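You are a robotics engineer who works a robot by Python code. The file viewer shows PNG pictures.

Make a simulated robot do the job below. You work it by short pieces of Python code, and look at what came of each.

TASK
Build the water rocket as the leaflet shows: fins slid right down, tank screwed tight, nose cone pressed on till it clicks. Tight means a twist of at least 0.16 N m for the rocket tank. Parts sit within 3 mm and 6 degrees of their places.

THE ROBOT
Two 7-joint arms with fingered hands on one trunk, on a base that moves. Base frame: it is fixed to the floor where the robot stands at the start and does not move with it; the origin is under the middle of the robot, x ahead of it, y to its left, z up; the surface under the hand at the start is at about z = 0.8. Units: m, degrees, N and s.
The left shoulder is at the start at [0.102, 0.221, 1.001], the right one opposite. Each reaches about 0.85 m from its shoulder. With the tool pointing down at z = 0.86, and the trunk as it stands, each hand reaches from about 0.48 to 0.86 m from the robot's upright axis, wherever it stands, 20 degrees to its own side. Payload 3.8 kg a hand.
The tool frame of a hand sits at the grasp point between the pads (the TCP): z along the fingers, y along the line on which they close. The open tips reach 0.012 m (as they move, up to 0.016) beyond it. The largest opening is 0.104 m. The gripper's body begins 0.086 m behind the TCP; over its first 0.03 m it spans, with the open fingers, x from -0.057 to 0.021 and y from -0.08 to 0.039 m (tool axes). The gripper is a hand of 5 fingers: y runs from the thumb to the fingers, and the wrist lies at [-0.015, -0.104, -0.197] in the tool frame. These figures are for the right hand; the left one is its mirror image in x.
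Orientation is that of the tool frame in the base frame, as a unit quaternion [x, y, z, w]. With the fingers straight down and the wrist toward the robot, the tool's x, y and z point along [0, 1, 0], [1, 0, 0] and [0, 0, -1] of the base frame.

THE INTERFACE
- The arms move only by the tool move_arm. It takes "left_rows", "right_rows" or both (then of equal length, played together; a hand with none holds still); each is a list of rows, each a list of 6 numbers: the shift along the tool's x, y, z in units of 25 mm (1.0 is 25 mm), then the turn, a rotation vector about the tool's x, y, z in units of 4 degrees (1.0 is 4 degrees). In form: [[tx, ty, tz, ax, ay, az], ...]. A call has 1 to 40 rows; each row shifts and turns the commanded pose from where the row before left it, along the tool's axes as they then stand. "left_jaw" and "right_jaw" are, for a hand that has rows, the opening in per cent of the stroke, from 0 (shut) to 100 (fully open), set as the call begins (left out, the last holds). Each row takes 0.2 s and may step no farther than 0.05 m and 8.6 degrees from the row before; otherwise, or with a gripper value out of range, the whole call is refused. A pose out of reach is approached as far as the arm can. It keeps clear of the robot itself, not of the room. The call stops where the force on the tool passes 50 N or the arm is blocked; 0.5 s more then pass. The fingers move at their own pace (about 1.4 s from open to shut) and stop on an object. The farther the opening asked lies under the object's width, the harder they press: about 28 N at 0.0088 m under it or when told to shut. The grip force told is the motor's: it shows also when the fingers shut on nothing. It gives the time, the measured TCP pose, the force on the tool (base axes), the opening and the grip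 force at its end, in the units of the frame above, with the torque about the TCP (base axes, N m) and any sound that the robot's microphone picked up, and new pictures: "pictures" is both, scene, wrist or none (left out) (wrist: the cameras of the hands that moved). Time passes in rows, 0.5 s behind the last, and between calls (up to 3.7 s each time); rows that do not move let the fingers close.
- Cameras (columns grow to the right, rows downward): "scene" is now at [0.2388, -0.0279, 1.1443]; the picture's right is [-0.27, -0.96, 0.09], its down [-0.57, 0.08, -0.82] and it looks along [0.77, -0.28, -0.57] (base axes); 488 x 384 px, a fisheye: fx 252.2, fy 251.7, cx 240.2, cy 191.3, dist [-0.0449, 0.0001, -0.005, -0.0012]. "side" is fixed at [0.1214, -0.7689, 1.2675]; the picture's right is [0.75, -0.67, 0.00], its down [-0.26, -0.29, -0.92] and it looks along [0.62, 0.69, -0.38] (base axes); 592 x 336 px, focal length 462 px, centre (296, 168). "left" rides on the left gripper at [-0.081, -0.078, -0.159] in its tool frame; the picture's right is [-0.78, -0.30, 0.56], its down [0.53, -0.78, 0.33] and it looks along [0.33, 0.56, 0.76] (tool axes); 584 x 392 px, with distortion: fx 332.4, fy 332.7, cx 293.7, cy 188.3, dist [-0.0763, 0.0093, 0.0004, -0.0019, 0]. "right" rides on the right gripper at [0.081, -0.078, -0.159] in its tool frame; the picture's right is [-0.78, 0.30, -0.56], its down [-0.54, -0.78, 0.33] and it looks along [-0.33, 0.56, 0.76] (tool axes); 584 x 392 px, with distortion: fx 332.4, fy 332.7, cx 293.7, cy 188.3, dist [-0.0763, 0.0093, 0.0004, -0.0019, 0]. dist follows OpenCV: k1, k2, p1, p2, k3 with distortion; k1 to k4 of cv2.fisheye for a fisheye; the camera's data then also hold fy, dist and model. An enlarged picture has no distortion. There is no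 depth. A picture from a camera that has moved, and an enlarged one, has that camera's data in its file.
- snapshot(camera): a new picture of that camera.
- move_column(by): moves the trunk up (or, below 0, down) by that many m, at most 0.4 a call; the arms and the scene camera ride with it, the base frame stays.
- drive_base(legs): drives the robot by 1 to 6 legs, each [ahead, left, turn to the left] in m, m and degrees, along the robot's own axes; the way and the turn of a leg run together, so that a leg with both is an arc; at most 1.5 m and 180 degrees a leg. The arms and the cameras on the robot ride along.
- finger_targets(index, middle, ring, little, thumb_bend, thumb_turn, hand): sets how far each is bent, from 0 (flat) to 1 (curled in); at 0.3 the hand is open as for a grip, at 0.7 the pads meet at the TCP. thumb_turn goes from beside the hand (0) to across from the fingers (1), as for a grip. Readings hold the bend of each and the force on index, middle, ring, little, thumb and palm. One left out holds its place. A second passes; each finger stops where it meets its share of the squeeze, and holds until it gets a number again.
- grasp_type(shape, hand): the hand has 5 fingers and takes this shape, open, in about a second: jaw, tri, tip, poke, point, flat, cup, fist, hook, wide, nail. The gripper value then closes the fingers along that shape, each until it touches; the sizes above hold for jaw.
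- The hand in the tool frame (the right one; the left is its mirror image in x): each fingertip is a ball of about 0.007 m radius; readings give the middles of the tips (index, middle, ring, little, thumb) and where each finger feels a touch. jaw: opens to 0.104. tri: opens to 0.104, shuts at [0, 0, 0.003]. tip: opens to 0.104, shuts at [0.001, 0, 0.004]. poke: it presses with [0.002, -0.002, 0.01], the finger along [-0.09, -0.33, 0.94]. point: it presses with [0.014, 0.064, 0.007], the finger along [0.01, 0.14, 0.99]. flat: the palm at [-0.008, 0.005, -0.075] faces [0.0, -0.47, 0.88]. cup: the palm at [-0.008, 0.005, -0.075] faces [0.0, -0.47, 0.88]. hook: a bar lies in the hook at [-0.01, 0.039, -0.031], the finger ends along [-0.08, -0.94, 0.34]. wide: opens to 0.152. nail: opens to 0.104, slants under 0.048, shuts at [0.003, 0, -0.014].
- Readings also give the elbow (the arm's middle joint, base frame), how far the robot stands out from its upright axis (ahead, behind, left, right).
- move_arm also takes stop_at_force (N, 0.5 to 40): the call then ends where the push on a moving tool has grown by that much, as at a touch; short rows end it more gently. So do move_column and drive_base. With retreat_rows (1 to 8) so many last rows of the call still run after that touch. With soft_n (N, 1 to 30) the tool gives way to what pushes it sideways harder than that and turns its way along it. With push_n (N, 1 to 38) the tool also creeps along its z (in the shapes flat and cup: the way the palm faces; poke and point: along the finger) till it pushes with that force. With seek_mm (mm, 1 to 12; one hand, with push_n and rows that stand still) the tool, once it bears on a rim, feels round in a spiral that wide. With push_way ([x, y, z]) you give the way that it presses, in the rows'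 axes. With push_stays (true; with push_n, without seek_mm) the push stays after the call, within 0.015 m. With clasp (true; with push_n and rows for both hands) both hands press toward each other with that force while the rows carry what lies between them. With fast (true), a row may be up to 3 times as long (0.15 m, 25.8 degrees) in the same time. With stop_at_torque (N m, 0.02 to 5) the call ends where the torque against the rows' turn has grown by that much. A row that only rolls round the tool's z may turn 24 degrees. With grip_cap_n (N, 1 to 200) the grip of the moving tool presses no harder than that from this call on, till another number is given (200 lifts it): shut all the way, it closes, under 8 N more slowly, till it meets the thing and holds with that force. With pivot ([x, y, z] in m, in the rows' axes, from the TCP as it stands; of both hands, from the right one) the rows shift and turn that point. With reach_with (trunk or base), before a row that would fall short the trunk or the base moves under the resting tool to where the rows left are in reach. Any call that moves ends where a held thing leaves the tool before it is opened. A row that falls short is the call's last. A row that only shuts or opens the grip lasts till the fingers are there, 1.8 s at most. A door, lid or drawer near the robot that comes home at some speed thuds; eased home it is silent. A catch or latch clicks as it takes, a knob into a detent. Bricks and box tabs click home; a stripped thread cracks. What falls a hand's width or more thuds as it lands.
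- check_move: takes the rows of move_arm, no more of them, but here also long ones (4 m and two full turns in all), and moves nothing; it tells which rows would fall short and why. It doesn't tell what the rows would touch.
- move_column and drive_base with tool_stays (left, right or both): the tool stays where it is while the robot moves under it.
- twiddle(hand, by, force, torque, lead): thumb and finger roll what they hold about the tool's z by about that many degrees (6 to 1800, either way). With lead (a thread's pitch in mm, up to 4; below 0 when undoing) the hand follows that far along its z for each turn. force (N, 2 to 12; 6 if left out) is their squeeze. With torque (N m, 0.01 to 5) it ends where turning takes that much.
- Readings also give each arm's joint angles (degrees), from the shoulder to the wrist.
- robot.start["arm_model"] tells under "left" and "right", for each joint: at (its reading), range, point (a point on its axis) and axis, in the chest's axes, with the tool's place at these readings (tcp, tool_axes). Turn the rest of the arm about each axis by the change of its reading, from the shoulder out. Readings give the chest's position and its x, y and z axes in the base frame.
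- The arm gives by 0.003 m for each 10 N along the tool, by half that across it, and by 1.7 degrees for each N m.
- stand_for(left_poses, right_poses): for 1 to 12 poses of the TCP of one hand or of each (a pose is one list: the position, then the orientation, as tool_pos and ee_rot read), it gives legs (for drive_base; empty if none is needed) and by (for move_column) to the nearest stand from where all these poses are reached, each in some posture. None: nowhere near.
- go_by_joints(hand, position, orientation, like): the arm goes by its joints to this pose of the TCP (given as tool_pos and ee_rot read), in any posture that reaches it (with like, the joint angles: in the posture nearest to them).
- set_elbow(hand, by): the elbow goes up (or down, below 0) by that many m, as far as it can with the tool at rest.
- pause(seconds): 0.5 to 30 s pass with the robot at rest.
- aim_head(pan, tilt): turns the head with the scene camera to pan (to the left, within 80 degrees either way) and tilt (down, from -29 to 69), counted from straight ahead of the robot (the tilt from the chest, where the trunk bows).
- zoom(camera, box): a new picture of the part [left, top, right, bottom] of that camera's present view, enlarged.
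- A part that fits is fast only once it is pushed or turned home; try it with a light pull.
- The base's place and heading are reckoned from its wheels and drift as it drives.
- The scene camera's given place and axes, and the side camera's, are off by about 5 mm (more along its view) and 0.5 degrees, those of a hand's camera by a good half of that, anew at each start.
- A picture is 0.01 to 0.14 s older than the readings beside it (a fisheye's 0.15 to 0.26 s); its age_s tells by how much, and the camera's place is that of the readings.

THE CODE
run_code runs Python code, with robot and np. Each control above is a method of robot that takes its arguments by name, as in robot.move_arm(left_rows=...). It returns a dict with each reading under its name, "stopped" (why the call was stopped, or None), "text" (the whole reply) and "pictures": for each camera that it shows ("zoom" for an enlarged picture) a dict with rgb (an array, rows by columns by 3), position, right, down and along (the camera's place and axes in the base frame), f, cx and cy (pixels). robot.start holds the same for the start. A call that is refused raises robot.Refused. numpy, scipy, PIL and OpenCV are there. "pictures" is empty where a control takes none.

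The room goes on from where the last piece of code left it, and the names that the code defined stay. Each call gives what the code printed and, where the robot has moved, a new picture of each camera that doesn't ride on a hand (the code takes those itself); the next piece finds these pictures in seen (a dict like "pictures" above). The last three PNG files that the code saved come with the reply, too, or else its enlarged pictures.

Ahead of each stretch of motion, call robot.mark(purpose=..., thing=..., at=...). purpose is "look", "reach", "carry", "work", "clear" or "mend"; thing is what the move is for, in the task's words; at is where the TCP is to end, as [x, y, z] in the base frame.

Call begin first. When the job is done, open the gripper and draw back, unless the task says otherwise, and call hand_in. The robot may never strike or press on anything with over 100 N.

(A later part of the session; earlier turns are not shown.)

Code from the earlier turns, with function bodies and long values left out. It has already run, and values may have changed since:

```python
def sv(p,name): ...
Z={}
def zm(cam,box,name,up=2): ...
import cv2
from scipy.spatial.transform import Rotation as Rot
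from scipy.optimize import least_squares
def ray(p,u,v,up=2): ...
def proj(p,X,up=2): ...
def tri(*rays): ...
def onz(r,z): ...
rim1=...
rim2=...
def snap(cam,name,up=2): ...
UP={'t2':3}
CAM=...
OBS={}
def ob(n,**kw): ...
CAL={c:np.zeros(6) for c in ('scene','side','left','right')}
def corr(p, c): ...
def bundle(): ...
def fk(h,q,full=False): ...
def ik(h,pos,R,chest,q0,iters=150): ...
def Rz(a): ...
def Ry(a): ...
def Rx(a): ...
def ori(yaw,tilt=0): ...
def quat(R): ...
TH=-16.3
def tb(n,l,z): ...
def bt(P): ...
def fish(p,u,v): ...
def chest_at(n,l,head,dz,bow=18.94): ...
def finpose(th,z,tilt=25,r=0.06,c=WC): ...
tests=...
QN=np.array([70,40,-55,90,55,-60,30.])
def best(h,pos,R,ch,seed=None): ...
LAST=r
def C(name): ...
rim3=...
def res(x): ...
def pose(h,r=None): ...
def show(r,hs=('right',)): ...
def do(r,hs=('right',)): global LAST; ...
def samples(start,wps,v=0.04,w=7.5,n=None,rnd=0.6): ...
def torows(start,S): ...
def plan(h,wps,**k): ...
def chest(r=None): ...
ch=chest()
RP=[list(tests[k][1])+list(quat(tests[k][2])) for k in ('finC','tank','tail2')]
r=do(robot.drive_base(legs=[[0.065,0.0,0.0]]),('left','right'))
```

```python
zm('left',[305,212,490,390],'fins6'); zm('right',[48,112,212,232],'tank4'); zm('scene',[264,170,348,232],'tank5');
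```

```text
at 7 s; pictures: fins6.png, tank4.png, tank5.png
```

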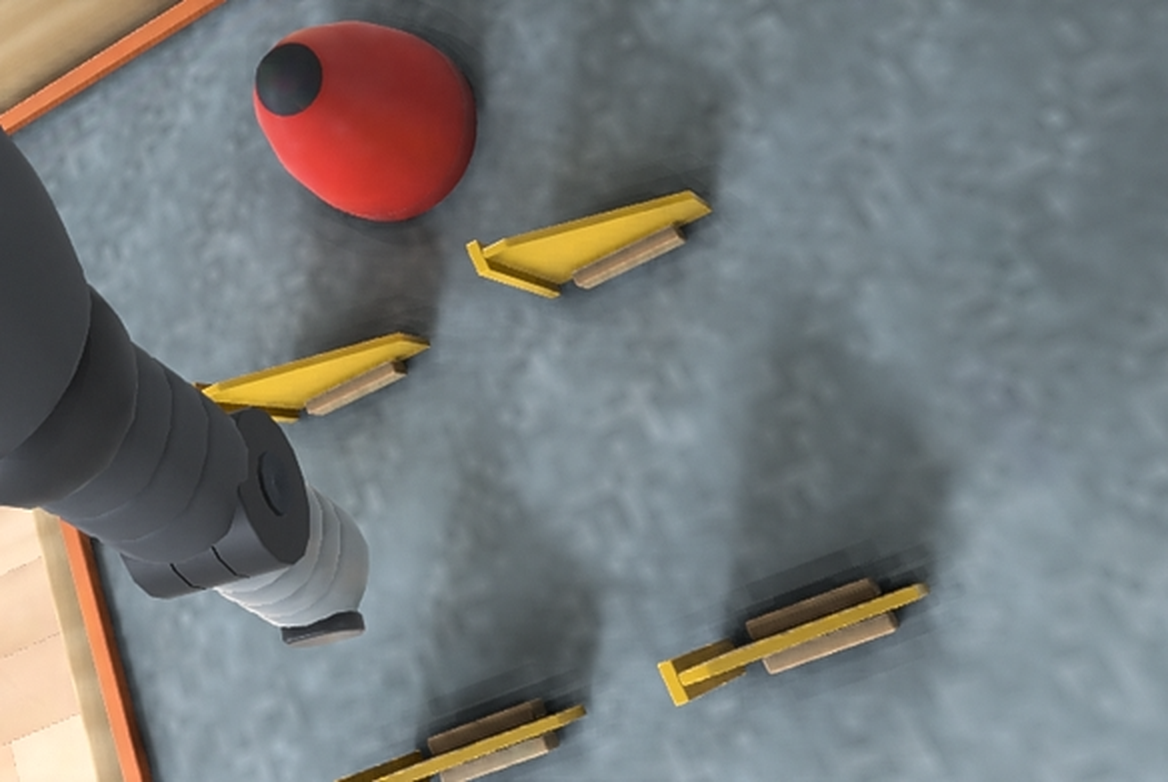

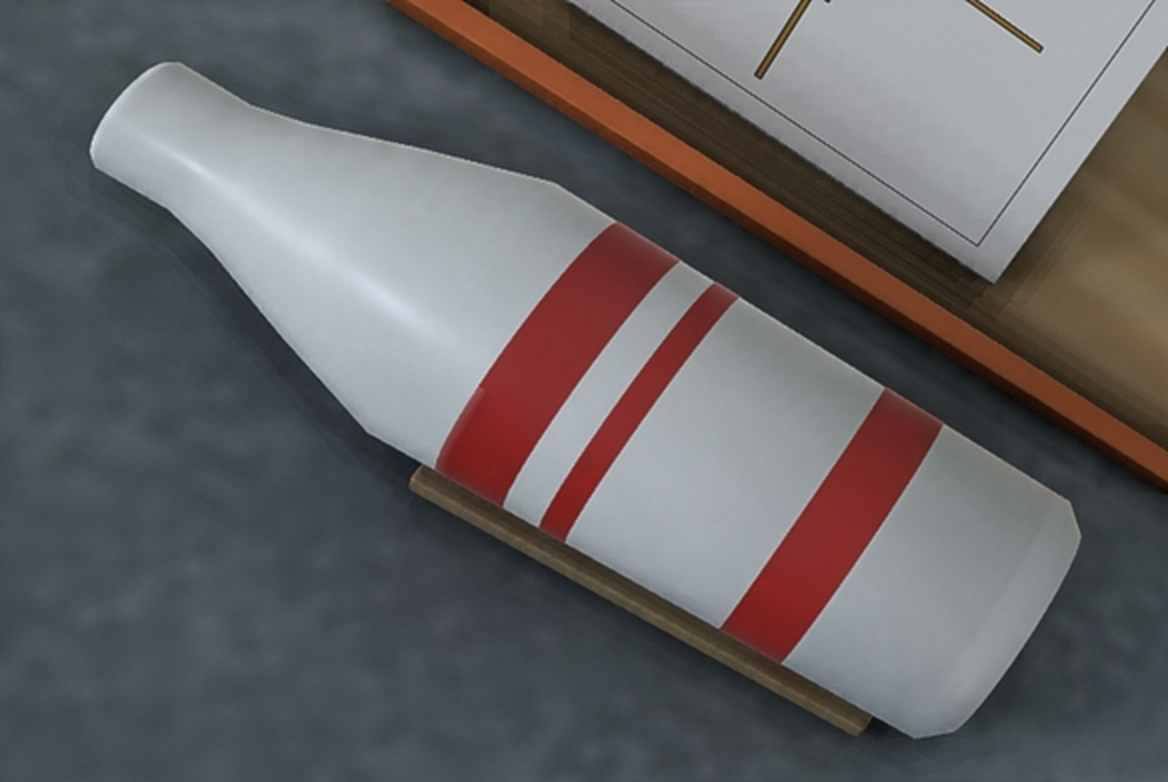

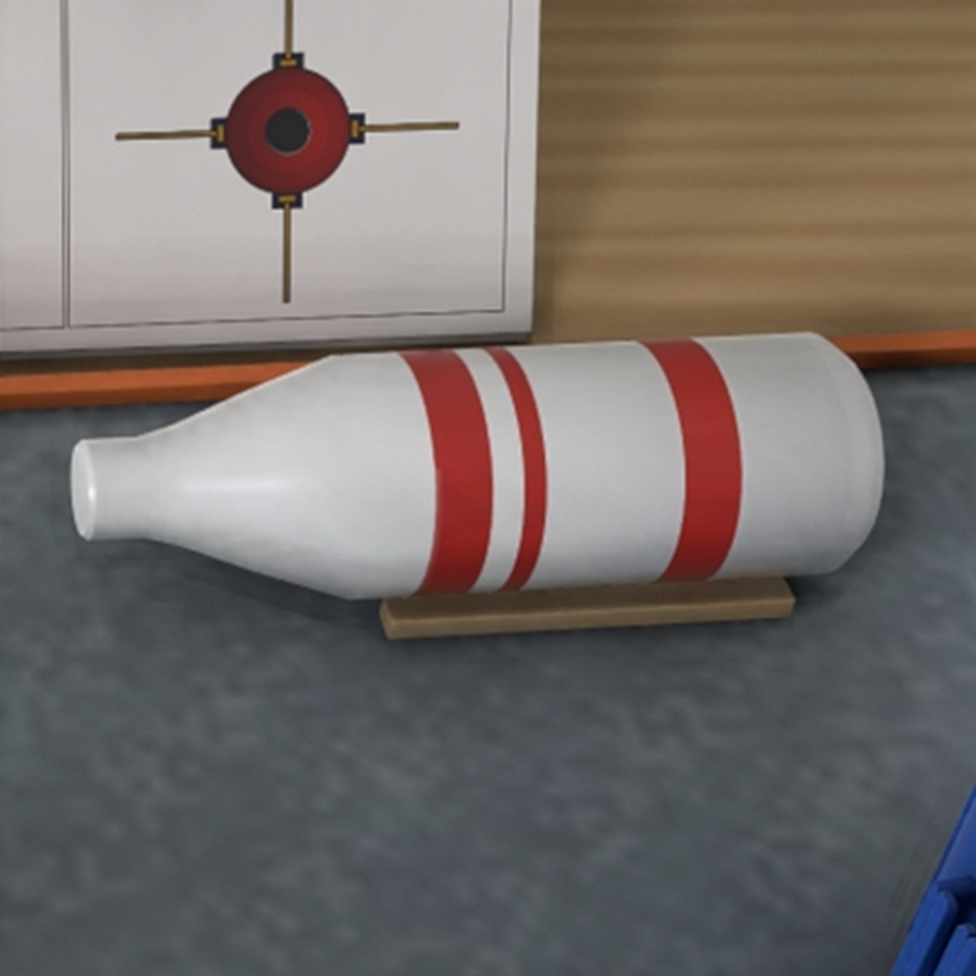

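```python
CAM.update({'fins5':'scene','t5':'scene','tank5':'scene','fins6':'left','t4':'right','tank4':'right'})
EP0=set(['fins','fB','t1','tank','tail','fins_s','t2','tank_s','tail_s','t3','tank3','fins3'])
for k,a,b,c,d in zip('ABCD',[(129,694),(601,662),(271,315),(667,291)],[(459,833),(884,803),(541,463),(904,441)],[(210,863),(643,830),(331,484),(700,461)],[(405,857),(834,826),(495,481),(862,459)]):
    ob(k+'_top',fins5=a);ob(k+'_tipbot',fins5=b);ob(k+'_rootbot',fins5=c);ob(k+'_blk0',fins5=d)
ob('trayFL',fins5=(141,99))
for n,u in {'B_top':(673,682),'D_top':(477,259),'D_tipbot':(711,209),'C_tipbot':(430,345),'D_rootbot':(553,298),'D_blk0':(685,241),'C_blk0':(406,373),'B_blk0':(897,628),'A_blk0':(557,746)}.items(): ob(n,fins6=u)
for n,u in {'s1b0':(455,813),'s2b0':(538,797),'s1t':(604,578),'s2t':(686,567),'s3b0':(169,675),'s3t':(273,432),'s4t':(237,364)}.items(): ob(n,t5=u)
for n,u in {'s1t':(386,707),'s2t':(513,740),'s3t':(246,333),'s4t':(313,202),'s1b0':(346,664),'s3b0':(227,341)}.items(): ob(n,t4=u)
ob('rail1_0',tank5=(389,641),tank4=(408,487)); ob('rail2_0',tank5=(792,616),tank4=(857,737))
DR=np.zeros(6)
def drift(p,d):
    R=Rot.from_rotvec(d[3:]).as_matrix(); o=np.array([0.1,0,0]); q=dict(p)
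    q['position']=R@(p['position']-o)+o+d[:3]
    for k in ('right','down','along'): q[k]=R@p[k]
    return q
def Cx(name,cal,dr):
    p=corr(Z[name],cal[CAM[name]])
    return drift(p,dr) if (name in EP0 or CAM[name]=='side') else p
def C(name): return Cx(name,CAL,DR)
def bundle():
    global DR,ZT
    names=list(OBS); cams=list(CAL)
    X0=np.array([tri(*[ray(C(i),*u,up=UP.get(i,2)) for i,u in OBS[n].items()])[0] for n in names])
    used=set(i for n in names for i in OBS[n])
    def res(x):
        c={k:x[6*i:6*i+6] for i,k in enumerate(cams)}; zt=x[24]; dr=x[25:31]; X=x[31:].reshape(-1,3); out=[]
        P={i:Cx(i,c,dr) for i in used}
        for n,Xn in zip(names,X):
            for i,u in OBS[n].items():
                out+=list((proj(P[i],Xn,UP.get(i,2))[0]-u)/2.0)
            if n.endswith('0') or n.endswith('tipbot'): out.append((Xn[2]-zt)/0.0004)
        for k in cams:
            s=(0.004,0.5) if k in('scene','side') else (0.002,0.3)
            out+=list(c[k][:3]/np.array([s[0],s[0],1.6*s[0]]))+list(c[k][3:]/np.radians(s[1]*0.8))
        out+=list(dr/np.array([0.005,0.005,0.0007,0.001,0.001,0.01]))
        return np.array(out)
    s=least_squares(res,np.r_[np.concatenate([CAL[k] for k in cams]),0.81,DR,X0.ravel()],x_scale=0.001,loss='soft_l1')
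    for i,k in enumerate(cams): CAL[k]=s.x[6*i:6*i+6]; print(k,CAL[k][:3]*1000,np.degrees(CAL[k][3:]))
    DR=s.x[25:31]; ZT=s.x[24]; print('drift',DR[:3]*1000,np.degrees(DR[3:]))
    print('table',s.x[24],'rms',np.sqrt(np.mean(s.fun**2)),np.abs(s.fun).max())
    return dict(zip(names,s.x[31:].reshape(-1,3)))
PT=bundle()
for k,v in PT.items(): print(k,bt(v))
```

```text
scene [-13.9388  -1.9288   1.2958] [-1.1153  0.9068  1.0369]
side [-16.6755   0.9369  31.1419] [-0.0641  0.4542  0.9768]
left [-0.1935  1.6264  5.0832] [-0.1378  0.1381  0.9053]
right [-12.9263  -9.7795   6.2004] [-1.4504 -0.3731  0.9912]
drift [ 7.9408 -1.6583  4.9351] [-0.0628 -0.0463  0.2446]
table 0.8181507626837554 rms 1.3087635697729763 9.422331851405033
A_top [0.6312 0.3107 0.8886]
A_tipbot [0.6291 0.2533 0.8183]
B_top [0.6302 0.2042 0.8882]
B_tipbot [0.6276 0.1464 0.8183]
C_top [0.747  0.3087 0.8877]
C_tipbot [0.7445 0.2511 0.8183]
D_top [0.7457 0.2022 0.8877]
D_tipbot [0.7433 0.1449 0.818 ]
A_rootbot [0.6264 0.3132 0.8192]
B_rootbot [0.6252 0.2064 0.8193]
C_rootbot [0.7416 0.3107 0.8196]
D_rootbot [0.7399 0.2044 0.8198]
A_blk0 [0.624  0.2653 0.8183]
B_blk0 [0.6227 0.1588 0.8182]
C_blk0 [0.7397 0.2635 0.8181]
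D_blk0 [0.7385 0.1568 0.8179]
s1b0 [ 0.6175 -0.2294  0.8183]
s2b0 [ 0.6191 -0.2456  0.8184]
s1t [ 0.6182 -0.2305  0.8859]
s2t [ 0.6197 -0.2453  0.8857]
s3b0 [ 0.6487 -0.1919  0.818 ]
s3t [ 0.6514 -0.1915  0.8852]
s4t [ 0.6655 -0.1907  0.8855]
rail1_0 [ 0.8036 -0.128   0.8176]
rail2_0 [ 0.8018 -0.2342  0.818 ]
trayFL [0.9131 0.4138 0.8231]
at 7 s; pictures: none, as the robot has not moved
```

```python
for i in CAM:
    e=[(n,np.round(proj(C(i),PT[n],UP.get(i,2))[0]-OBS[n][i])) for n in OBS if i in OBS[n]]
    if e: print(i,' '.join(f'{n}:{int(v[0])},{int(v[1])}' for n,v in e))
for i in ('fins5','t5','tank5','fins6','t4','tank4','S2','R1','L1'): print(i,{a:b for a,b in Z[i].items() if a not in('rgb',)})
for h in ('left','right'):
    p,R=pose(h); q=Z['L1' if h=='left' else 'R1']; print(h,R.T@(q['position']-p),R.T@q['along'])
    p,R=pose(h,robot.start); q=Z['L0' if h=='left' else 'R0']; print(h,R.T@(q['position']-p),R.T@q['along'])
print('raw, present epoch only')
for n in OBS:
    rs=[ray(Z[i],*u) for i,u in OBS[n].items() if i not in EP0]
    if len(rs)>1: X,e=tri(*rs); print(n,bt(X),e)
```

```text
fins A_top:1,0 A_tipbot:1,-1 B_top:1,2 B_tipbot:0,0 C_top:1,0 C_tipbot:-1,0 D_top:-1,0 D_tipbot:-3,-1 A_rootbot:2,0 B_rootbot:1,0 C_rootbot:1,0 D_rootbot:1,-1 A_blk0:0,-1 B_blk0:-1,0 C_blk0:0,-1 D_blk0:-1,0 trayFL:-1,0
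t1 s1b0:-1,0 s2b0:-1,-1 s1t:-1,0 s2t:0,-1 s3b0:-1,-1 s3t:0,-1 s4t:1,-1
tank rail1_0:3,0 rail2_0:1,1
fins_s A_top:1,-1 A_tipbot:1,2 B_top:1,-2 B_tipbot:1,1 C_top:0,0 C_tipbot:0,0 D_top:0,-2 D_tipbot:-1,-1 A_blk0:1,1 B_blk0:0,0 C_blk0:0,1 D_blk0:-3,-1
t2 s1b0:-1,0 s2b0:-1,3 s1t:1,-1 s2t:1,0
tank_s rail1_0:0,0 rail2_0:0,-1
t3 s1b0:2,1 s2b0:1,0 s1t:-1,-3 s2t:-2,1 s3b0:1,1 s3t:-1,1 s4t:1,1
tank3 rail1_0:-1,0 rail2_0:-1,2
fins3 A_top:-2,2 A_tipbot:-1,2 B_top:0,1 B_tipbot:1,1 C_top:-1,0 C_tipbot:1,-1 D_top:1,1 D_tipbot:2,-3 A_rootbot:-2,2 B_rootbot:-2,1 C_rootbot:1,0 D_rootbot:1,0 A_blk0:-1,1 B_blk0:-1,1 C_blk0:1,1 D_blk0:0,0 trayFL:1,-1
fins5 A_top:0,0 A_tipbot:-1,1 B_top:1,0 B_tipbot:-1,0 C_top:0,0 C_tipbot:0,1 D_top:1,2 D_tipbot:-2,1 A_rootbot:0,0 B_rootbot:1,0 C_rootbot:-1,0 D_rootbot:-2,1 A_blk0:0,0 B_blk0:0,0 C_blk0:0,0 D_blk0:-1,-1 trayFL:0,0
t5 s1b0:-2,1 s2b0:0,0 s1t:1,4 s2t:1,1 s3b0:1,0 s3t:4,1 s4t:-1,1
tank5 rail1_0:2,-4 rail2_0:0,-1
fins6 B_top:-2,1 C_tipbot:0,-1 D_top:-1,-5 D_tipbot:2,-2 D_rootbot:0,0 A_blk0:0,0 B_blk0:3,-2 C_blk0:0,0 D_blk0:2,-3
t4 s1b0:1,0 s1t:2,3 s2t:0,-2 s3b0:-1,0 s3t:0,-19 s4t:-1,-1
tank4 rail1_0:-2,-2 rail2_0:0,-2
fins5 {'position': array([ 0.356 , -0.0308,  1.3122]), 'right': array([-0.3483, -0.9373,  0.0104]), 'down': array([-0.6042,  0.216 , -0.767 ]), 'along': array([ 0.7167, -0.2734, -0.6416]), 'f': 1021.8, 'cx': 619.1, 'cy': 17.4, 'age_s': 0.223}
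t5 {'position': array([ 0.356 , -0.0308,  1.3122]), 'right': array([-0.3483, -0.9373,  0.0104]), 'down': array([-0.6042,  0.216 , -0.767 ]), 'along': array([ 0.7167, -0.2734, -0.6416]), 'f': 1576.0, 'cx': -591.6, 'cy': -120.0, 'age_s': 0.223}
tank5 {'position': array([ 0.356 , -0.0308,  1.3122]), 'right': array([-0.3483, -0.9373,  0.0104]), 'down': array([-0.6042,  0.216 , -0.767 ]), 'along': array([ 0.7167, -0.2734, -0.6416]), 'f': 1317.6, 'cx': -124.9, 'cy': 188.0, 'age_s': 0.223}
fins6 {'position': array([ 0.6341, -0.0976,  1.2929]), 'right': array([-0.4949, -0.6685, -0.5552]), 'down': array([-0.6085,  0.7227, -0.3279]), 'along': array([ 0.6204,  0.1756, -0.7644]), 'f': 685.0, 'cx': 65.1, 'cy': -49.0, 'age_s': 0.031}
t4 {'position': array([ 0.5552, -0.3714,  1.3108]), 'right': array([ 0.0816, -0.8276,  0.5553]), 'down': array([-0.8929, -0.3082, -0.3282]), 'along': array([ 0.4429, -0.4691, -0.7641]), 'f': 1320.6, 'cx': 1013.0, 'cy': -361.5, 'age_s': 0.045}
tank4 {'position': array([ 0.5552, -0.3714,  1.3108]), 'right': array([ 0.0816, -0.8276,  0.5553]), 'down': array([-0.8929, -0.3082, -0.3282]), 'along': array([ 0.4429, -0.4691, -0.7641]), 'f': 1039.1, 'cx': 820.6, 'cy': 249.3, 'age_s': 0.045}
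S2 {'position': array([ 0.356 , -0.0308,  1.3122]), 'right': array([-0.3483, -0.9373,  0.0104]), 'down': array([-0.6042,  0.216 , -0.767 ]), 'along': array([ 0.7167, -0.2734, -0.6416]), 'f': 252.2, 'cx': 240.2, 'cy': 191.3, 'fy': 251.7, 'dist': array([-0.0449,  0.0001, -0.005 , -0.0012]), 'model': 'fisheye', 'age_s': 0.223}
R1 {'position': array([ 0.5552, -0.3714,  1.3108]), 'right': array([ 0.0816, -0.8276,  0.5553]), 'down': array([-0.8929, -0.3082, -0.3282]), 'along': array([ 0.4429, -0.4691, -0.7641]), 'f': 332.4, 'cx': 293.7, 'cy': 188.3, 'fy': 332.7, 'dist': array([-0.0763,  0.0093,  0.0004, -0.0019,  0.    ]), 'model': 'radial', 'age_s': 0.045}
L1 {'position': array([ 0.6341, -0.0976,  1.2929]), 'right': array([-0.4949, -0.6685, -0.5552]), 'down': array([-0.6085,  0.7227, -0.3279]), 'along': array([ 0.6204,  0.1756, -0.7644]), 'f': 332.4, 'cx': 293.7, 'cy': 188.3, 'fy': 332.7, 'dist': array([-0.0763,  0.0093,  0.0004, -0.0019,  0.    ]), 'model': 'radial', 'age_s': 0.031}
left [-0.0797 -0.0769 -0.1588] [0.3334 0.5532 0.7635]
left [-0.0814 -0.0785 -0.1593] [0.3342 0.5545 0.7621]
right [ 0.0799 -0.0784 -0.1599] [-0.3338  0.5578  0.76  ]
right [ 0.0814 -0.0795 -0.159 ] [-0.3337  0.5567  0.7608]
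raw, present epoch only
B_top [0.6308 0.1958 0.8944] [np.float64(1.2), np.float64(1.2)]
C_tipbot [0.7432 0.2432 0.829 ] [np.float64(0.6), np.float64(0.6)]
D_top [0.7426 0.1951 0.9   ] [np.float64(0.9), np.float64(0.9)]
D_tipbot [0.7429 0.1382 0.8312] [np.float64(1.6), np.float64(1.6)]
D_rootbot [0.7392 0.1967 0.8313] [np.float64(1.0), np.float64(1.0)]
A_blk0 [0.6246 0.2563 0.8244] [np.float64(1.4), np.float64(1.4)]
B_blk0 [0.6244 0.1504 0.827 ] [np.float64(2.2), np.float64(2.2)]
C_blk0 [0.7387 0.2558 0.8274] [np.float64(0.5), np.float64(0.5)]
D_blk0 [0.7378 0.1502 0.8302] [np.float64(1.5), np.float64(1.5)]
s1b0 [ 0.6244 -0.2414  0.8295] [np.float64(6.3), np.float64(6.3)]
s1t [ 0.6242 -0.2417  0.8971] [np.float64(6.3), np.float64(6.3)]
s2t [ 0.6258 -0.2567  0.8964] [np.float64(6.6), np.float64(6.6)]
s3b0 [ 0.6546 -0.2035  0.8283] [np.float64(6.5), np.float64(6.5)]
s3t [ 0.6551 -0.2028  0.8957] [np.float64(7.7), np.float64(7.7)]
s4t [ 0.67   -0.2015  0.8959] [np.float64(6.3), np.float64(6.3)]
rail1_0 [ 0.8089 -0.1362  0.8258] [np.float64(5.9), np.float64(5.9)]
rail2_0 [ 0.8089 -0.2425  0.8289] [np.float64(6.2), np.float64(6.2)]
at 7 s; pictures: none, as the robot has not moved
```

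```python
del OBS['s3t']['t4']
OBS_ALL=OBS
OBS={n:{i:u for i,u in o.items() if i in EP0} for n,o in OBS_ALL.items()}
for k in CAL: CAL[k]=np.zeros(6)
DR=np.zeros(6); PT0=bundle(); OBS=OBS_ALL
def pnp(imgs,PT):
    def res(c):
        return np.concatenate([proj(corr(Z[i],c),PT[n],UP.get(i,2))[0]-OBS[n][i] for i in imgs for n in OBS if i in OBS[n]])
    s=least_squares(res,np.zeros(6),x_scale=0.001); q=corr(Z[imgs[0]],s.x); M=np.stack([q['right'],q['down'],q['along']],1)
    cov=np.linalg.inv(s.jac.T@s.jac)*np.mean(s.fun**2)
    print(imgs,'rms',round(np.sqrt(np.mean(s.fun**2)),2),'shift(table)',np.round(1000*bt(q['position']-Z[imgs[0]]['position']),1),'rot(table)',np.round(np.degrees(bt(M@s.x[3:])),2),'cam rot',np.round(np.degrees(s.x[3:]),2),'sd',np.round(np.sqrt(np.diag(cov))*[1e3,1e3,1e3,57,57,57],2))
for g in (['fins','t1','tank'],['fins_s','t2','tank_s'],['fins3'],['t3','tank3'],['fins5','t5','tank5'],['fins6'],['t4','tank4']): pnp(g,PT0)
r=robot.snapshot(camera='scene'); print({a:b for a,b in r['pictures']['scene'].items() if a!='rgb'}); print(np.abs(r['pictures']['scene']['rgb'].astype(float)-Z['S2']['rgb']).mean())
```

```text
scene [ 2.0186  1.0726 -2.4324] [-0.3794  0.0603  0.4593]
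side [2.0368 0.585  1.9518] [-0.0817 -0.0197  0.0832]
left [-0.056   0.7431 -9.0345] [-0.0483 -0.0198 -0.1116]
right [-0.3222 -1.2811  2.8629] [-0.1908  0.1598  0.1244]
drift [-0.  0.  0.] [0.0022 0.0062 0.    ]
table 0.8098808227466441 rms 0.40615954520402875 2.8232763041732145
['fins', 't1', 'tank'] rms 0.64 shift(table) [-2.4 -2.2  0.8] rot(table) [ 0.35  0.37 -0.34] cam rot [-0.4   0.04  0.46] sd [0.32 0.28 0.06 0.03 0.03 0.01]
['fins_s', 't2', 'tank_s'] rms 0.56 shift(table) [ 2.8  0.6 -1.4] rot(table) [-0.03  0.13 -0.01] cam rot [-0.08 -0.03  0.1 ] sd [0.23 0.27 0.27 0.02 0.01 0.02]
['fins3'] rms 0.62 shift(table) [-5.1 -3.9  6.7] rot(table) [-0.06 -0.07  0.13] cam rot [-0.01 -0.01 -0.16] sd [0.65 0.68 0.4  0.06 0.07 0.05]
['t3', 'tank3'] rms 0.76 shift(table) [ 3.1  1.8 -2. ] rot(table) [-0.23  0.04 -0.33] cam rot [-0.32  0.21  0.1 ] sd [0.51 0.52 0.38 0.05 0.05 0.05]
['fins5', 't5', 'tank5'] rms 1.52 shift(table) [-9.9 -2.1  0.6] rot(table) [ 0.38  0.24 -0.58] cam rot [-0.28  0.21  0.65] sd [0.8  0.73 0.23 0.07 0.06 0.02]
['fins6'] rms 1.24 shift(table) [ 2.6 -7.   7.9] rot(table) [0.03 0.44 0.09] cam rot [-0.4   0.18  0.1 ] sd [1.72 1.76 0.97 0.19 0.19 0.15]
['t4', 'tank4'] rms 2.05 shift(table) [ 3.5 -2.  -1.3] rot(table) [ 0.12 -0.02 -0.53] cam rot [-0.24  0.09  0.48] sd [1.31 1.74 0.94 0.16 0.15 0.16]
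{'position': array([ 0.356 , -0.0308,  1.3122]), 'right': array([-0.3483, -0.9373,  0.0104]), 'down': array([-0.6042,  0.216 , -0.767 ]), 'along': array([ 0.7167, -0.2734, -0.6416]), 'f': 252.2, 'cx': 240.2, 'cy': 191.3, 'fy': 251.7, 'dist': array([-0.0449,  0.0001, -0.005 , -0.0012]), 'model': 'fisheye', 'age_s': 0.223}
0.8110805157103825
at 7 s; pictures: none, as the robot has not moved
```

```python
rim4=[(316,425),(328,330),(375,235),(450,162),(550,104),(660,82),(760,95),(840,140),(900,220),(923,320),(905,440),(860,515),(770,600),(670,655),(570,672),(470,658),(390,612),(335,525)]
f=lambda x:[np.hypot(*(onz(ray(C('t4'),*u),0.894)[:2]-x[:2]))-x[2] for u in rim4]
s=least_squares(f,[0.57,-0.43,0.036]); print(s.x,np.abs(s.fun).max()); TAILC=s.x[:2]; print(bt([*TAILC,0]))
cs=[(386,707),(513,740),(905,520),(955,396),(826,69),(714,32),(313,202),(246,320)]
P=np.array([bt(onz(ray(C('t4'),*u),0.879)) for u in cs]); print(P, P.mean(0))
m=(P[0::2]+P[1::2])/2; print([np.degrees(np.arctan2(*(a-P.mean(0))[1::-1])) for a in m],[np.linalg.norm(a-P.mean(0)) for a in m])
pg=np.r_[TAILC,0.975]; Rg=ori(TH+51)
q,e,mg=ik('right',pg,Rg,chest(),QN); print(q,e,mg)
robot.mark(purpose='reach',thing='tail piece',at=[*TAILC,0.877])
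r=do(robot.grasp_type(shape='tri',hand='right')); print(r['right_fingertips'],r['right_bend'])
r=do(robot.go_by_joints(hand='right',position=list(pg),orientation=list(quat(Rg)),like=list(q)))
```

```text
[ 0.5682 -0.4287  0.0359] 0.0005711836129499437
[ 0.6657 -0.252   0.    ]
[[ 0.6215 -0.249   0.879 ]
 [ 0.6229 -0.2648  0.879 ]
 [ 0.6623 -0.2967  0.879 ]
 [ 0.6788 -0.2948  0.879 ]
 [ 0.7104 -0.2554  0.879 ]
 [ 0.7084 -0.2392  0.879 ]
 [ 0.6691 -0.2074  0.879 ]
 [ 0.6541 -0.2089  0.879 ]] [ 0.6659 -0.252   0.879 ]
[np.float64(-173.61637851303146), np.float64(-83.9652442574208), np.float64(6.203818430031763), np.float64(95.65294170391229)] [np.float64(0.04403019540803876), np.float64(0.04397407672405791), np.float64(0.04373559932064091), np.float64(0.04411409761255034)]
[ 49.2583  87.6796 -41.2968 109.189  108.7388 -59.9067 -34.5943] 2.718955102784971e-16 34.81099118568059
t 7.7 stopped None
right pos(table) [ 0.7092 -0.2794  1.1533] y-axis [1.    0.015 0.   ] z-axis [ 0.  0. -1.]
  F [-0.9, 0.1, 0.0] T [-0.03, -0.02, -0.03] w 0.1021 grip 0.1 ff [0.0, 0.0, 0.0, 0.0, 0.1, 0.0] q [-2.7, 113.8, 25.1, 104.6, 101.1, -63.6, 26.3]
[[0.0087, 0.0574, 0.0027], [-0.0093, 0.0585, 0.0043], [-0.0252, -0.0065, -0.0531], [-0.0367, -0.0092, -0.0556], [-0.0001, -0.0589, 0.0021]] [0.31, 0.3, 0.93, 0.92, 0.3, 0.97]
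t 10.0 stopped None
right pos(table) [ 0.6663 -0.2528  0.975 ] y-axis [ 0.627  0.779 -0.001] z-axis [ 0.005 -0.005 -1.   ]
  F [-1.2, 0.4, 0.4] T [-0.03, -0.03, -0.01] w 0.1021 grip 0.1 ff [0.1, 0.0, 0.0, 0.1, 0.0, 0.0] q [46.8, 86.3, -38.2, 108.2, 107.8, -61.1, -34.7]
at 10 s; pictures: scene, side
```

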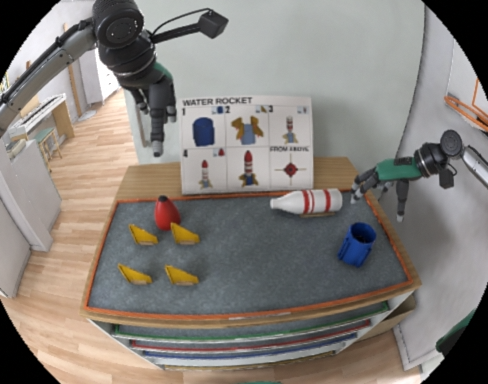

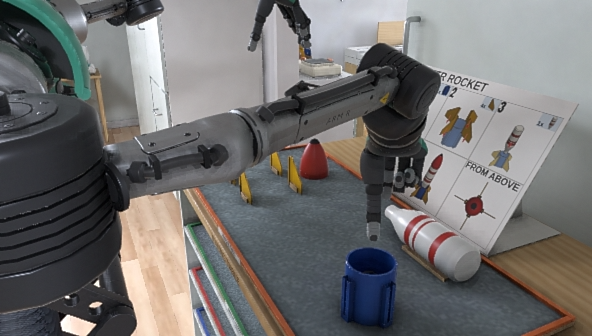

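```python
def gray(p,up=2):
    g=cv2.cvtColor(np.asarray(p['rgb']).astype('uint8'),cv2.COLOR_RGB2BGR); return cv2.resize(g,None,fx=up,fy=up,interpolation=cv2.INTER_CUBIC)
def transfer(old,new,h=28,s=70):
    a=cv2.copyMakeBorder(gray(Z[old]),120,120,120,120,cv2.BORDER_REPLICATE); b=cv2.copyMakeBorder(gray(Z[new]),120,120,120,120,cv2.BORDER_REPLICATE)
    for n in OBS:
        if old in OBS[n]:
            u,v=[int(round(x))+120 for x in OBS[n][old]]
            m=cv2.matchTemplate(b[v-h-s:v+h+s+1,u-h-s:u+h+s+1],a[v-h:v+h+1,u-h:u+h+1],cv2.TM_CCOEFF_NORMED)
            _,sc,_,(i,j)=cv2.minMaxLoc(m)
            if sc>0.9: OBS[n][new]=(u-120+i-s,v-120+j-s)
            del OBS[n][old]
    CAM[new]=CAM[old]
zm('scene',[330,213,384,269],'t7'); zm('scene',[112,188,208,288],'fins7'); zm('scene',[264,170,348,232],'tank7'); zm('left',[305,212,490,390],'fins8')
for a,b in (('t5','t7'),('fins5','fins7'),('tank5','tank7'),('fins6','fins8')): transfer(a,b); print(b,sum(b in o for o in OBS.values()))
for o in OBS.values():
    o.pop('t4',None); o.pop('tank4',None)
for g in (['fins7','t7','tank7'],['fins8']): pnp(g,PT0)
snap('right','R2')
zm('right',[150,200,330,380],'t8');
```

```text
t7 7
fins7 17
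tank7 2
fins8 9
['fins7', 't7', 'tank7'] rms 1.58 shift(table) [ 1.1 -2.1  0.4] rot(table) [ 0.4   0.35 -0.62] cam rot [-0.38  0.24  0.68] sd [0.82 0.75 0.24 0.07 0.07 0.03]
['fins8'] rms 1.17 shift(table) [ 3.9 -7.6  7.9] rot(table) [0.15 0.75 0.07] cam rot [-0.66  0.25  0.28] sd [1.65 1.69 0.93 0.18 0.18 0.14]
at 10 s; pictures: fins8.png, R2.png, t8.png
```

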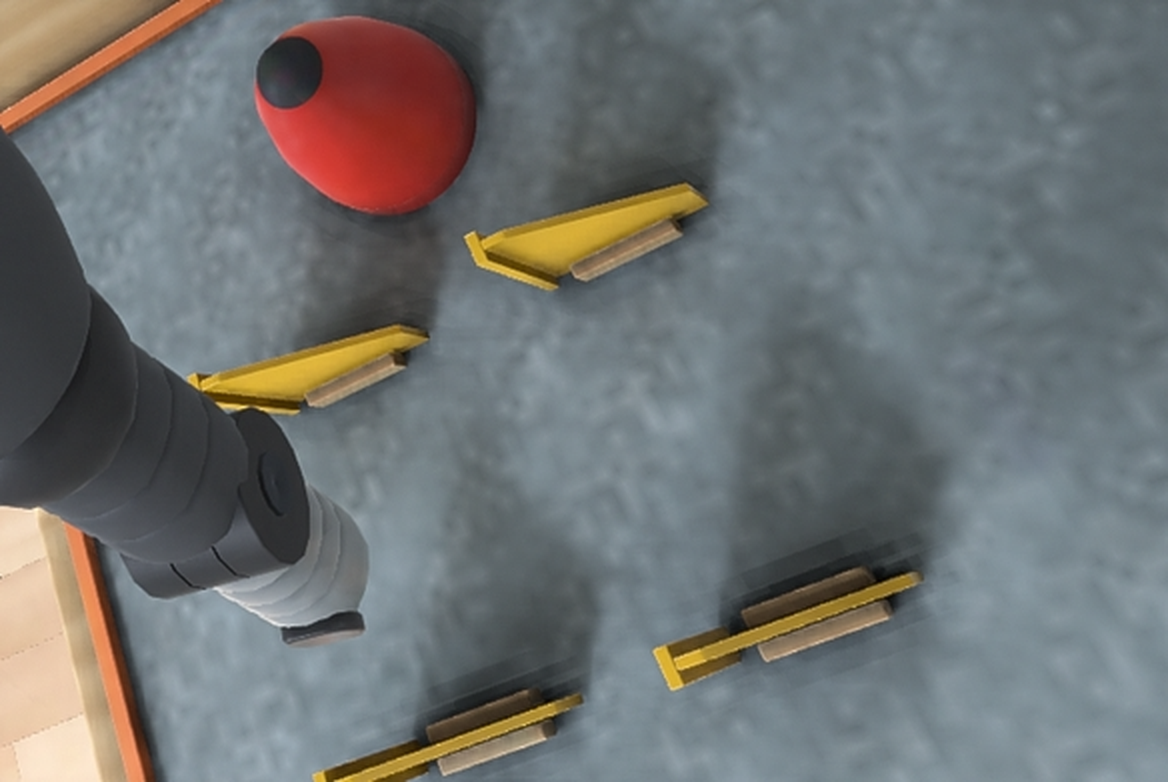

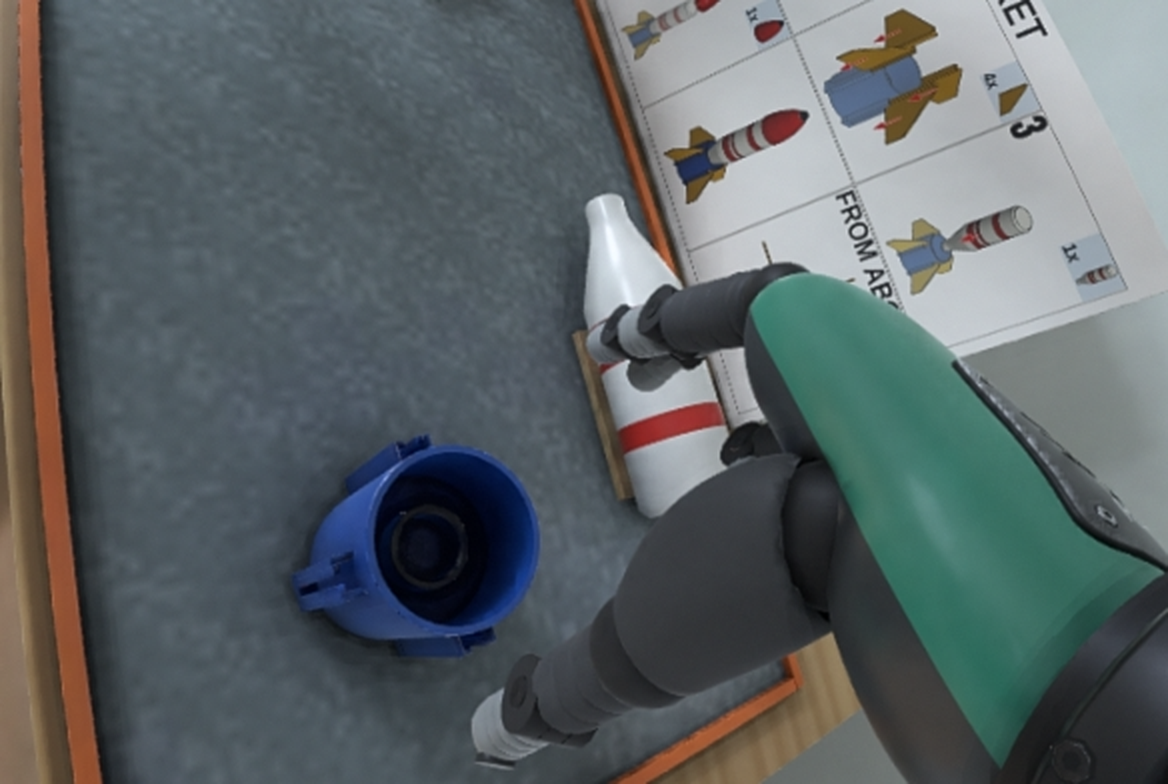

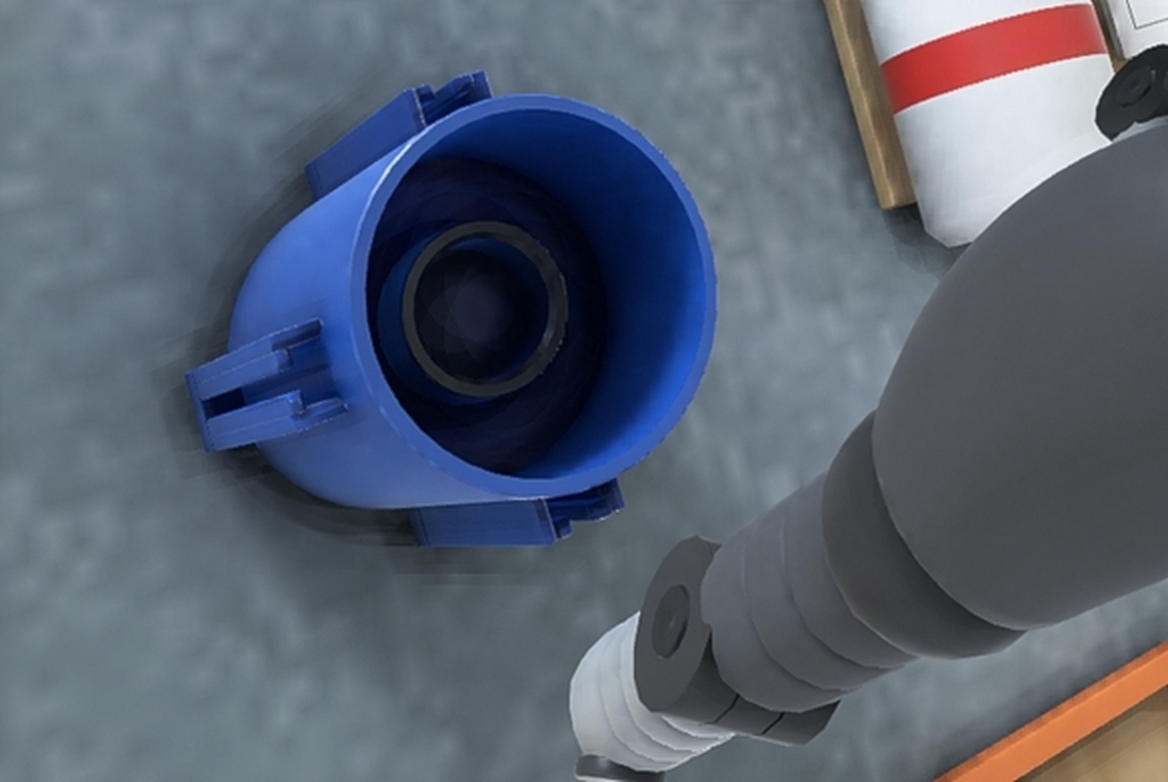

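```python
CAM['t8']='right'
for n,u in {'s1b0':(185,374),'s2b0':(207,452),'s1t':(272,334),'s2t':(298,430),'s3b0':(305,167),'s3t':(413,89),'s4t':(484,70),'rail2_0':(882,210)}.items(): ob(n,t8=u)
VN={}
def vkey(i): return (CAM[i],tuple(np.round(Z[i]['position'],4)),tuple(np.round(Z[i]['along'],4)))
def Cx(name,cal,dr,vn=None):
    vn=VN if vn is None else vn
    p=corr(Z[name],cal[CAM[name]]+vn.get(vkey(name),np.zeros(6)))
    return drift(p,dr) if (name in EP0 or CAM[name]=='side') else p
def bundle(zprior=None):
    global DR,ZT
    names=[n for n in OBS if len(OBS[n])>1]; cams=list(CAL)
    X0=np.array([tri(*[ray(C(i),*u,up=UP.get(i,2)) for i,u in OBS[n].items()])[0] for n in names])
    used=sorted(set(i for n in names for i in OBS[n])); vk=sorted(set(vkey(i) for i in used if CAM[i]!='side')); nv=len(vk)
    IDX={i:[k for k,n in enumerate(names) if i in OBS[n]] for i in used}; UV={i:np.array([OBS[names[k]][i] for k in IDX[i]],float) for i in used}
    flat=[k for k,n in enumerate(names) if n.endswith('0') or n.endswith('tipbot')]
    def res(x):
        c={k:x[6*i:6*i+6] for i,k in enumerate(cams)}; zt=x[24]; dr=x[25:31]; V=x[31:31+6*nv].reshape(-1,6); X=x[31+6*nv:].reshape(-1,3); out=[]
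        vn=dict(zip(vk,V))
        for i in used: out.append(((proj(Cx(i,c,dr,vn),X[IDX[i]],UP.get(i,2))-UV[i])/1.5).ravel())
        out.append((X[flat,2]-zt)/0.0004)
        for k in cams:
            s=(0.003,0.5) if k in('scene','side') else (0.0018,0.3)
            out+=[c[k][:3]/np.array([s[0],s[0],2*s[0]]),c[k][3:]/np.radians(s[1]*0.7)]
        out.append(dr/np.array([0.005,0.005,0.0005,0.001,0.001,0.01]))
        out.append((V/np.array([0.0007]*3+[0.0025]*3)).ravel())
        if zprior: out.append([(zt-zprior)/0.0007])
        return np.concatenate(out)
    s=least_squares(res,np.r_[np.concatenate([CAL[k] for k in cams]),0.81,DR,np.zeros(6*nv),X0.ravel()],x_scale=0.001,loss='soft_l1',f_scale=2)
    for i,k in enumerate(cams): CAL[k]=s.x[6*i:6*i+6]; print(k,np.round(CAL[k][:3]*1000,1),np.round(np.degrees(CAL[k][3:]),2))
    DR=s.x[25:31]; ZT=s.x[24]; print('drift',np.round(DR[:3]*1000,1),np.round(np.degrees(DR[3:]),2))
    for k,v in zip(vk,s.x[31:31+6*nv].reshape(-1,6)): VN[k]=v; print('  ',k[0],np.round(v[:3]*1000,1),np.round(np.degrees(v[3:]),2))
    print('table',ZT,'rms',np.sqrt(np.mean(s.fun**2)),np.abs(s.fun).max())
    return dict(zip(names,s.x[31+6*nv:].reshape(-1,3)))
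PT=bundle()
for k,v in PT.items(): print(k,bt(v))
rim8=[(350,280),(360,215),(395,155),(450,113),(525,94),(590,105),(650,143),(698,205),(717,290),(700,370),(660,440),(600,485),(520,498),(460,485),(400,437),(365,365)]
def res(x):
    out=[]
    for n,pp,up in (('t1',rim1,2),('t2',rim2,3),('t3',rim3,2),('t8',rim8,2)):
        for u in pp:
            P=onz(ray(C(n),*u,up=up),x[2]); out.append(np.hypot(P[0]-x[0],P[1]-x[1])-x[3])
    return out
s=least_squares(res,[0.56,-0.42,0.9,0.035]);print('rim',s.x,np.abs(s.fun).max(),bt(s.x[:3])); TAILC=s.x[:2]
```

```text
scene [ 0.5  1.4 -2.1] [-0.32  0.01  0.45]
side [2.1 0.7 2.9] [-0.07 -0.04  0.1 ]
left [-0.   0.9 -8.9] [-0.07 -0.11 -0.11]
right [-0.5 -2.5  3.4] [-0.25  0.04  0.16]
drift [-2.7  0.4 -0. ] [0.   0.   0.31]
   left [ 0.   0.3 -0.1] [ 0.03 -0.04 -0.03]
   left [-0.  -0.2 -0.1] [-0.07 -0.01 -0.02]
   right [ 0.  -0.3  0.3] [-0.07  0.07  0.07]
   right [-0.1  0.  -0.2] [-0.03 -0.05  0.  ]
   scene [ 0.2 -0.  -0.3] [-0.04  0.05  0.01]
   scene [-0.1  0.1  0.2] [-0.01 -0.05  0.05]
table 0.80937314249408 rms 0.6020840062253211 4.261692035042226
A_top [0.6252 0.31   0.8811]
A_tipbot [0.6245 0.2506 0.8094]
B_top [0.6257 0.2002 0.8812]
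B_tipbot [0.6248 0.1406 0.8095]
C_top [0.7452 0.3107 0.8809]
C_tipbot [0.7445 0.2512 0.8095]
D_top [0.7455 0.2008 0.8813]
D_tipbot [0.7448 0.1412 0.8095]
A_rootbot [0.6204 0.3121 0.8103]
B_rootbot [0.6209 0.2022 0.8107]
C_rootbot [0.7401 0.3125 0.8111]
D_rootbot [0.7409 0.2028 0.8106]
A_blk0 [0.6191 0.263  0.8092]
B_blk0 [0.6195 0.1531 0.8093]
C_blk0 [0.7392 0.2638 0.8093]
D_blk0 [0.7397 0.1536 0.8093]
s1b0 [ 0.6217 -0.245   0.8092]
s2b0 [ 0.6237 -0.2615  0.8094]
s1t [ 0.6215 -0.2458  0.879 ]
s2t [ 0.6234 -0.2611  0.8786]
s3b0 [ 0.6531 -0.2059  0.8092]
s3t [ 0.6551 -0.2054  0.878 ]
s4t [ 0.6692 -0.2041  0.8789]
rail1_0 [ 0.8122 -0.1372  0.8093]
rail2_0 [ 0.8127 -0.2468  0.8097]
trayFL [0.9169 0.4235 0.8155]
rim [ 0.5695 -0.4254  0.8934  0.0359] 0.0013640473732223005 [ 0.666  -0.2485  0.8934]
at 10 s; pictures: none, as the robot has not moved
```

```python
def both(lw,rw,**k):
    n=max(len(plan('left',lw,**k)),len(plan('right',rw,**k)))
    return plan('left',lw,n=n,**k),plan('right',rw,n=n,**k)
LP=(tb(0.71,0.46,0.96),ori(TH-25,-45))
lr,rr=both([(tb(0.69,0.36,1.08),ori(TH-15,-27)),LP],[(np.r_[TAILC,0.93],Rg),(np.r_[TAILC,0.877],Rg)])
print(len(lr),robot.check_move(left_rows=lr,right_rows=rr)['text'])
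print(ik('left',*LP,chest(),LAST['left_joint angles']))
```

```text
11 every row is in reach
left fingertips at the last pose, as now bent (base frame): [[0.85, 0.2, 0.961], [0.858, 0.208, 0.949], [0.869, 0.218, 0.94], [0.883, 0.238, 0.942], [0.766, 0.281, 0.958]]
right fingertips at the last pose, as now bent (base frame): [[0.611, -0.384, 0.874], [0.622, -0.398, 0.873], [0.577, -0.449, 0.932], [0.583, -0.459, 0.939], [0.519, -0.458, 0.875]]
(array([ 46.6262,  57.184 , -20.9033,  62.6365, 111.8078, -87.5749, -19.7122]), np.float64(3.144755957215783e-16), np.float64(27.425112349172352))
at 10 s; pictures: scene, side
```

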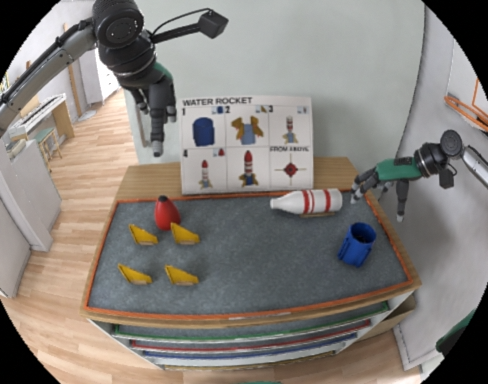

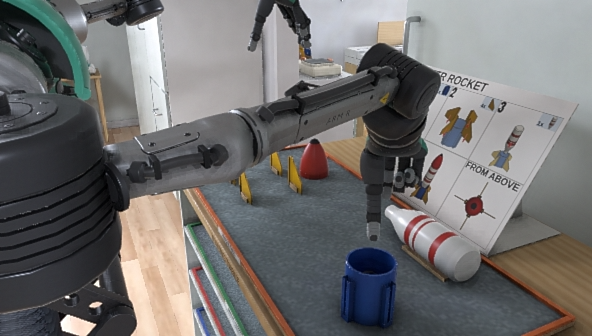

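```python
r=do(robot.move_arm(left_rows=lr,right_rows=rr),('left','right'))
Z6=[0,0,0,0,0,0]
r=do(robot.move_arm(right_rows=[Z6],right_jaw=0,grip_cap_n=14)); print(r['right_fingertips'])
snap('right','R3'); snap('left','L3');
```

```text
t 13.2 stopped None
left pos(table) [0.7096 0.4613 0.9589] y-axis [ 0.904 -0.427 -0.004] z-axis [-0.304 -0.637 -0.709]
  F [-0.6, -0.4, 0.2] T [-0.01, -0.04, 0.01] w 0.1037 grip 0.0 ff [0.0, 0.0, 0.0, 0.0, 0.0, 0.0] q [68.0, 68.3, -62.8, 62.3, 136.4, -77.2, -27.5]
right pos(table) [ 0.6639 -0.2472  0.8771] y-axis [ 0.629  0.777 -0.005] z-axis [-0.006 -0.001 -1.   ]
  F [-0.3, -0.5, 0.0] T [0.01, 0.0, 0.02] w 0.1021 grip 0.0 ff [0.1, 0.0, 0.1, 0.0, 0.0, 0.0] q [38.5, 82.8, -43.7, 105.7, 103.7, -49.8, -39.3]
["left joints allow a turn about the tool's z of: [30.0, -140.0]", "right joints allow a turn about the tool's z of: [180.0, -150.0]"]
t 14.9 stopped None
right pos(table) [ 0.6639 -0.2473  0.8771] y-axis [ 0.629  0.777 -0.005] z-axis [-0.006 -0.001 -1.   ]
  F [-1.3, -1.1, -0.7] T [0.0, -0.01, 0.0] w 0.0652 grip 14.3 ff [2.1, 1.8, 0.0, 0.1, 4.5, 0.0] q [38.5, 82.8, -43.7, 105.7, 103.7, -49.8, -39.3]
["right joints allow a turn about the tool's z of: [180.0, -150.0]"]
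[[0.0086, 0.0398, 0.0038], [-0.009, 0.0412, 0.004], [-0.0249, -0.0073, -0.0557], [-0.0363, -0.0077, -0.0625], [0.0003, -0.0396, 0.0029]]
at 15 s; pictures: scene, side, R3.png, L3.png
```

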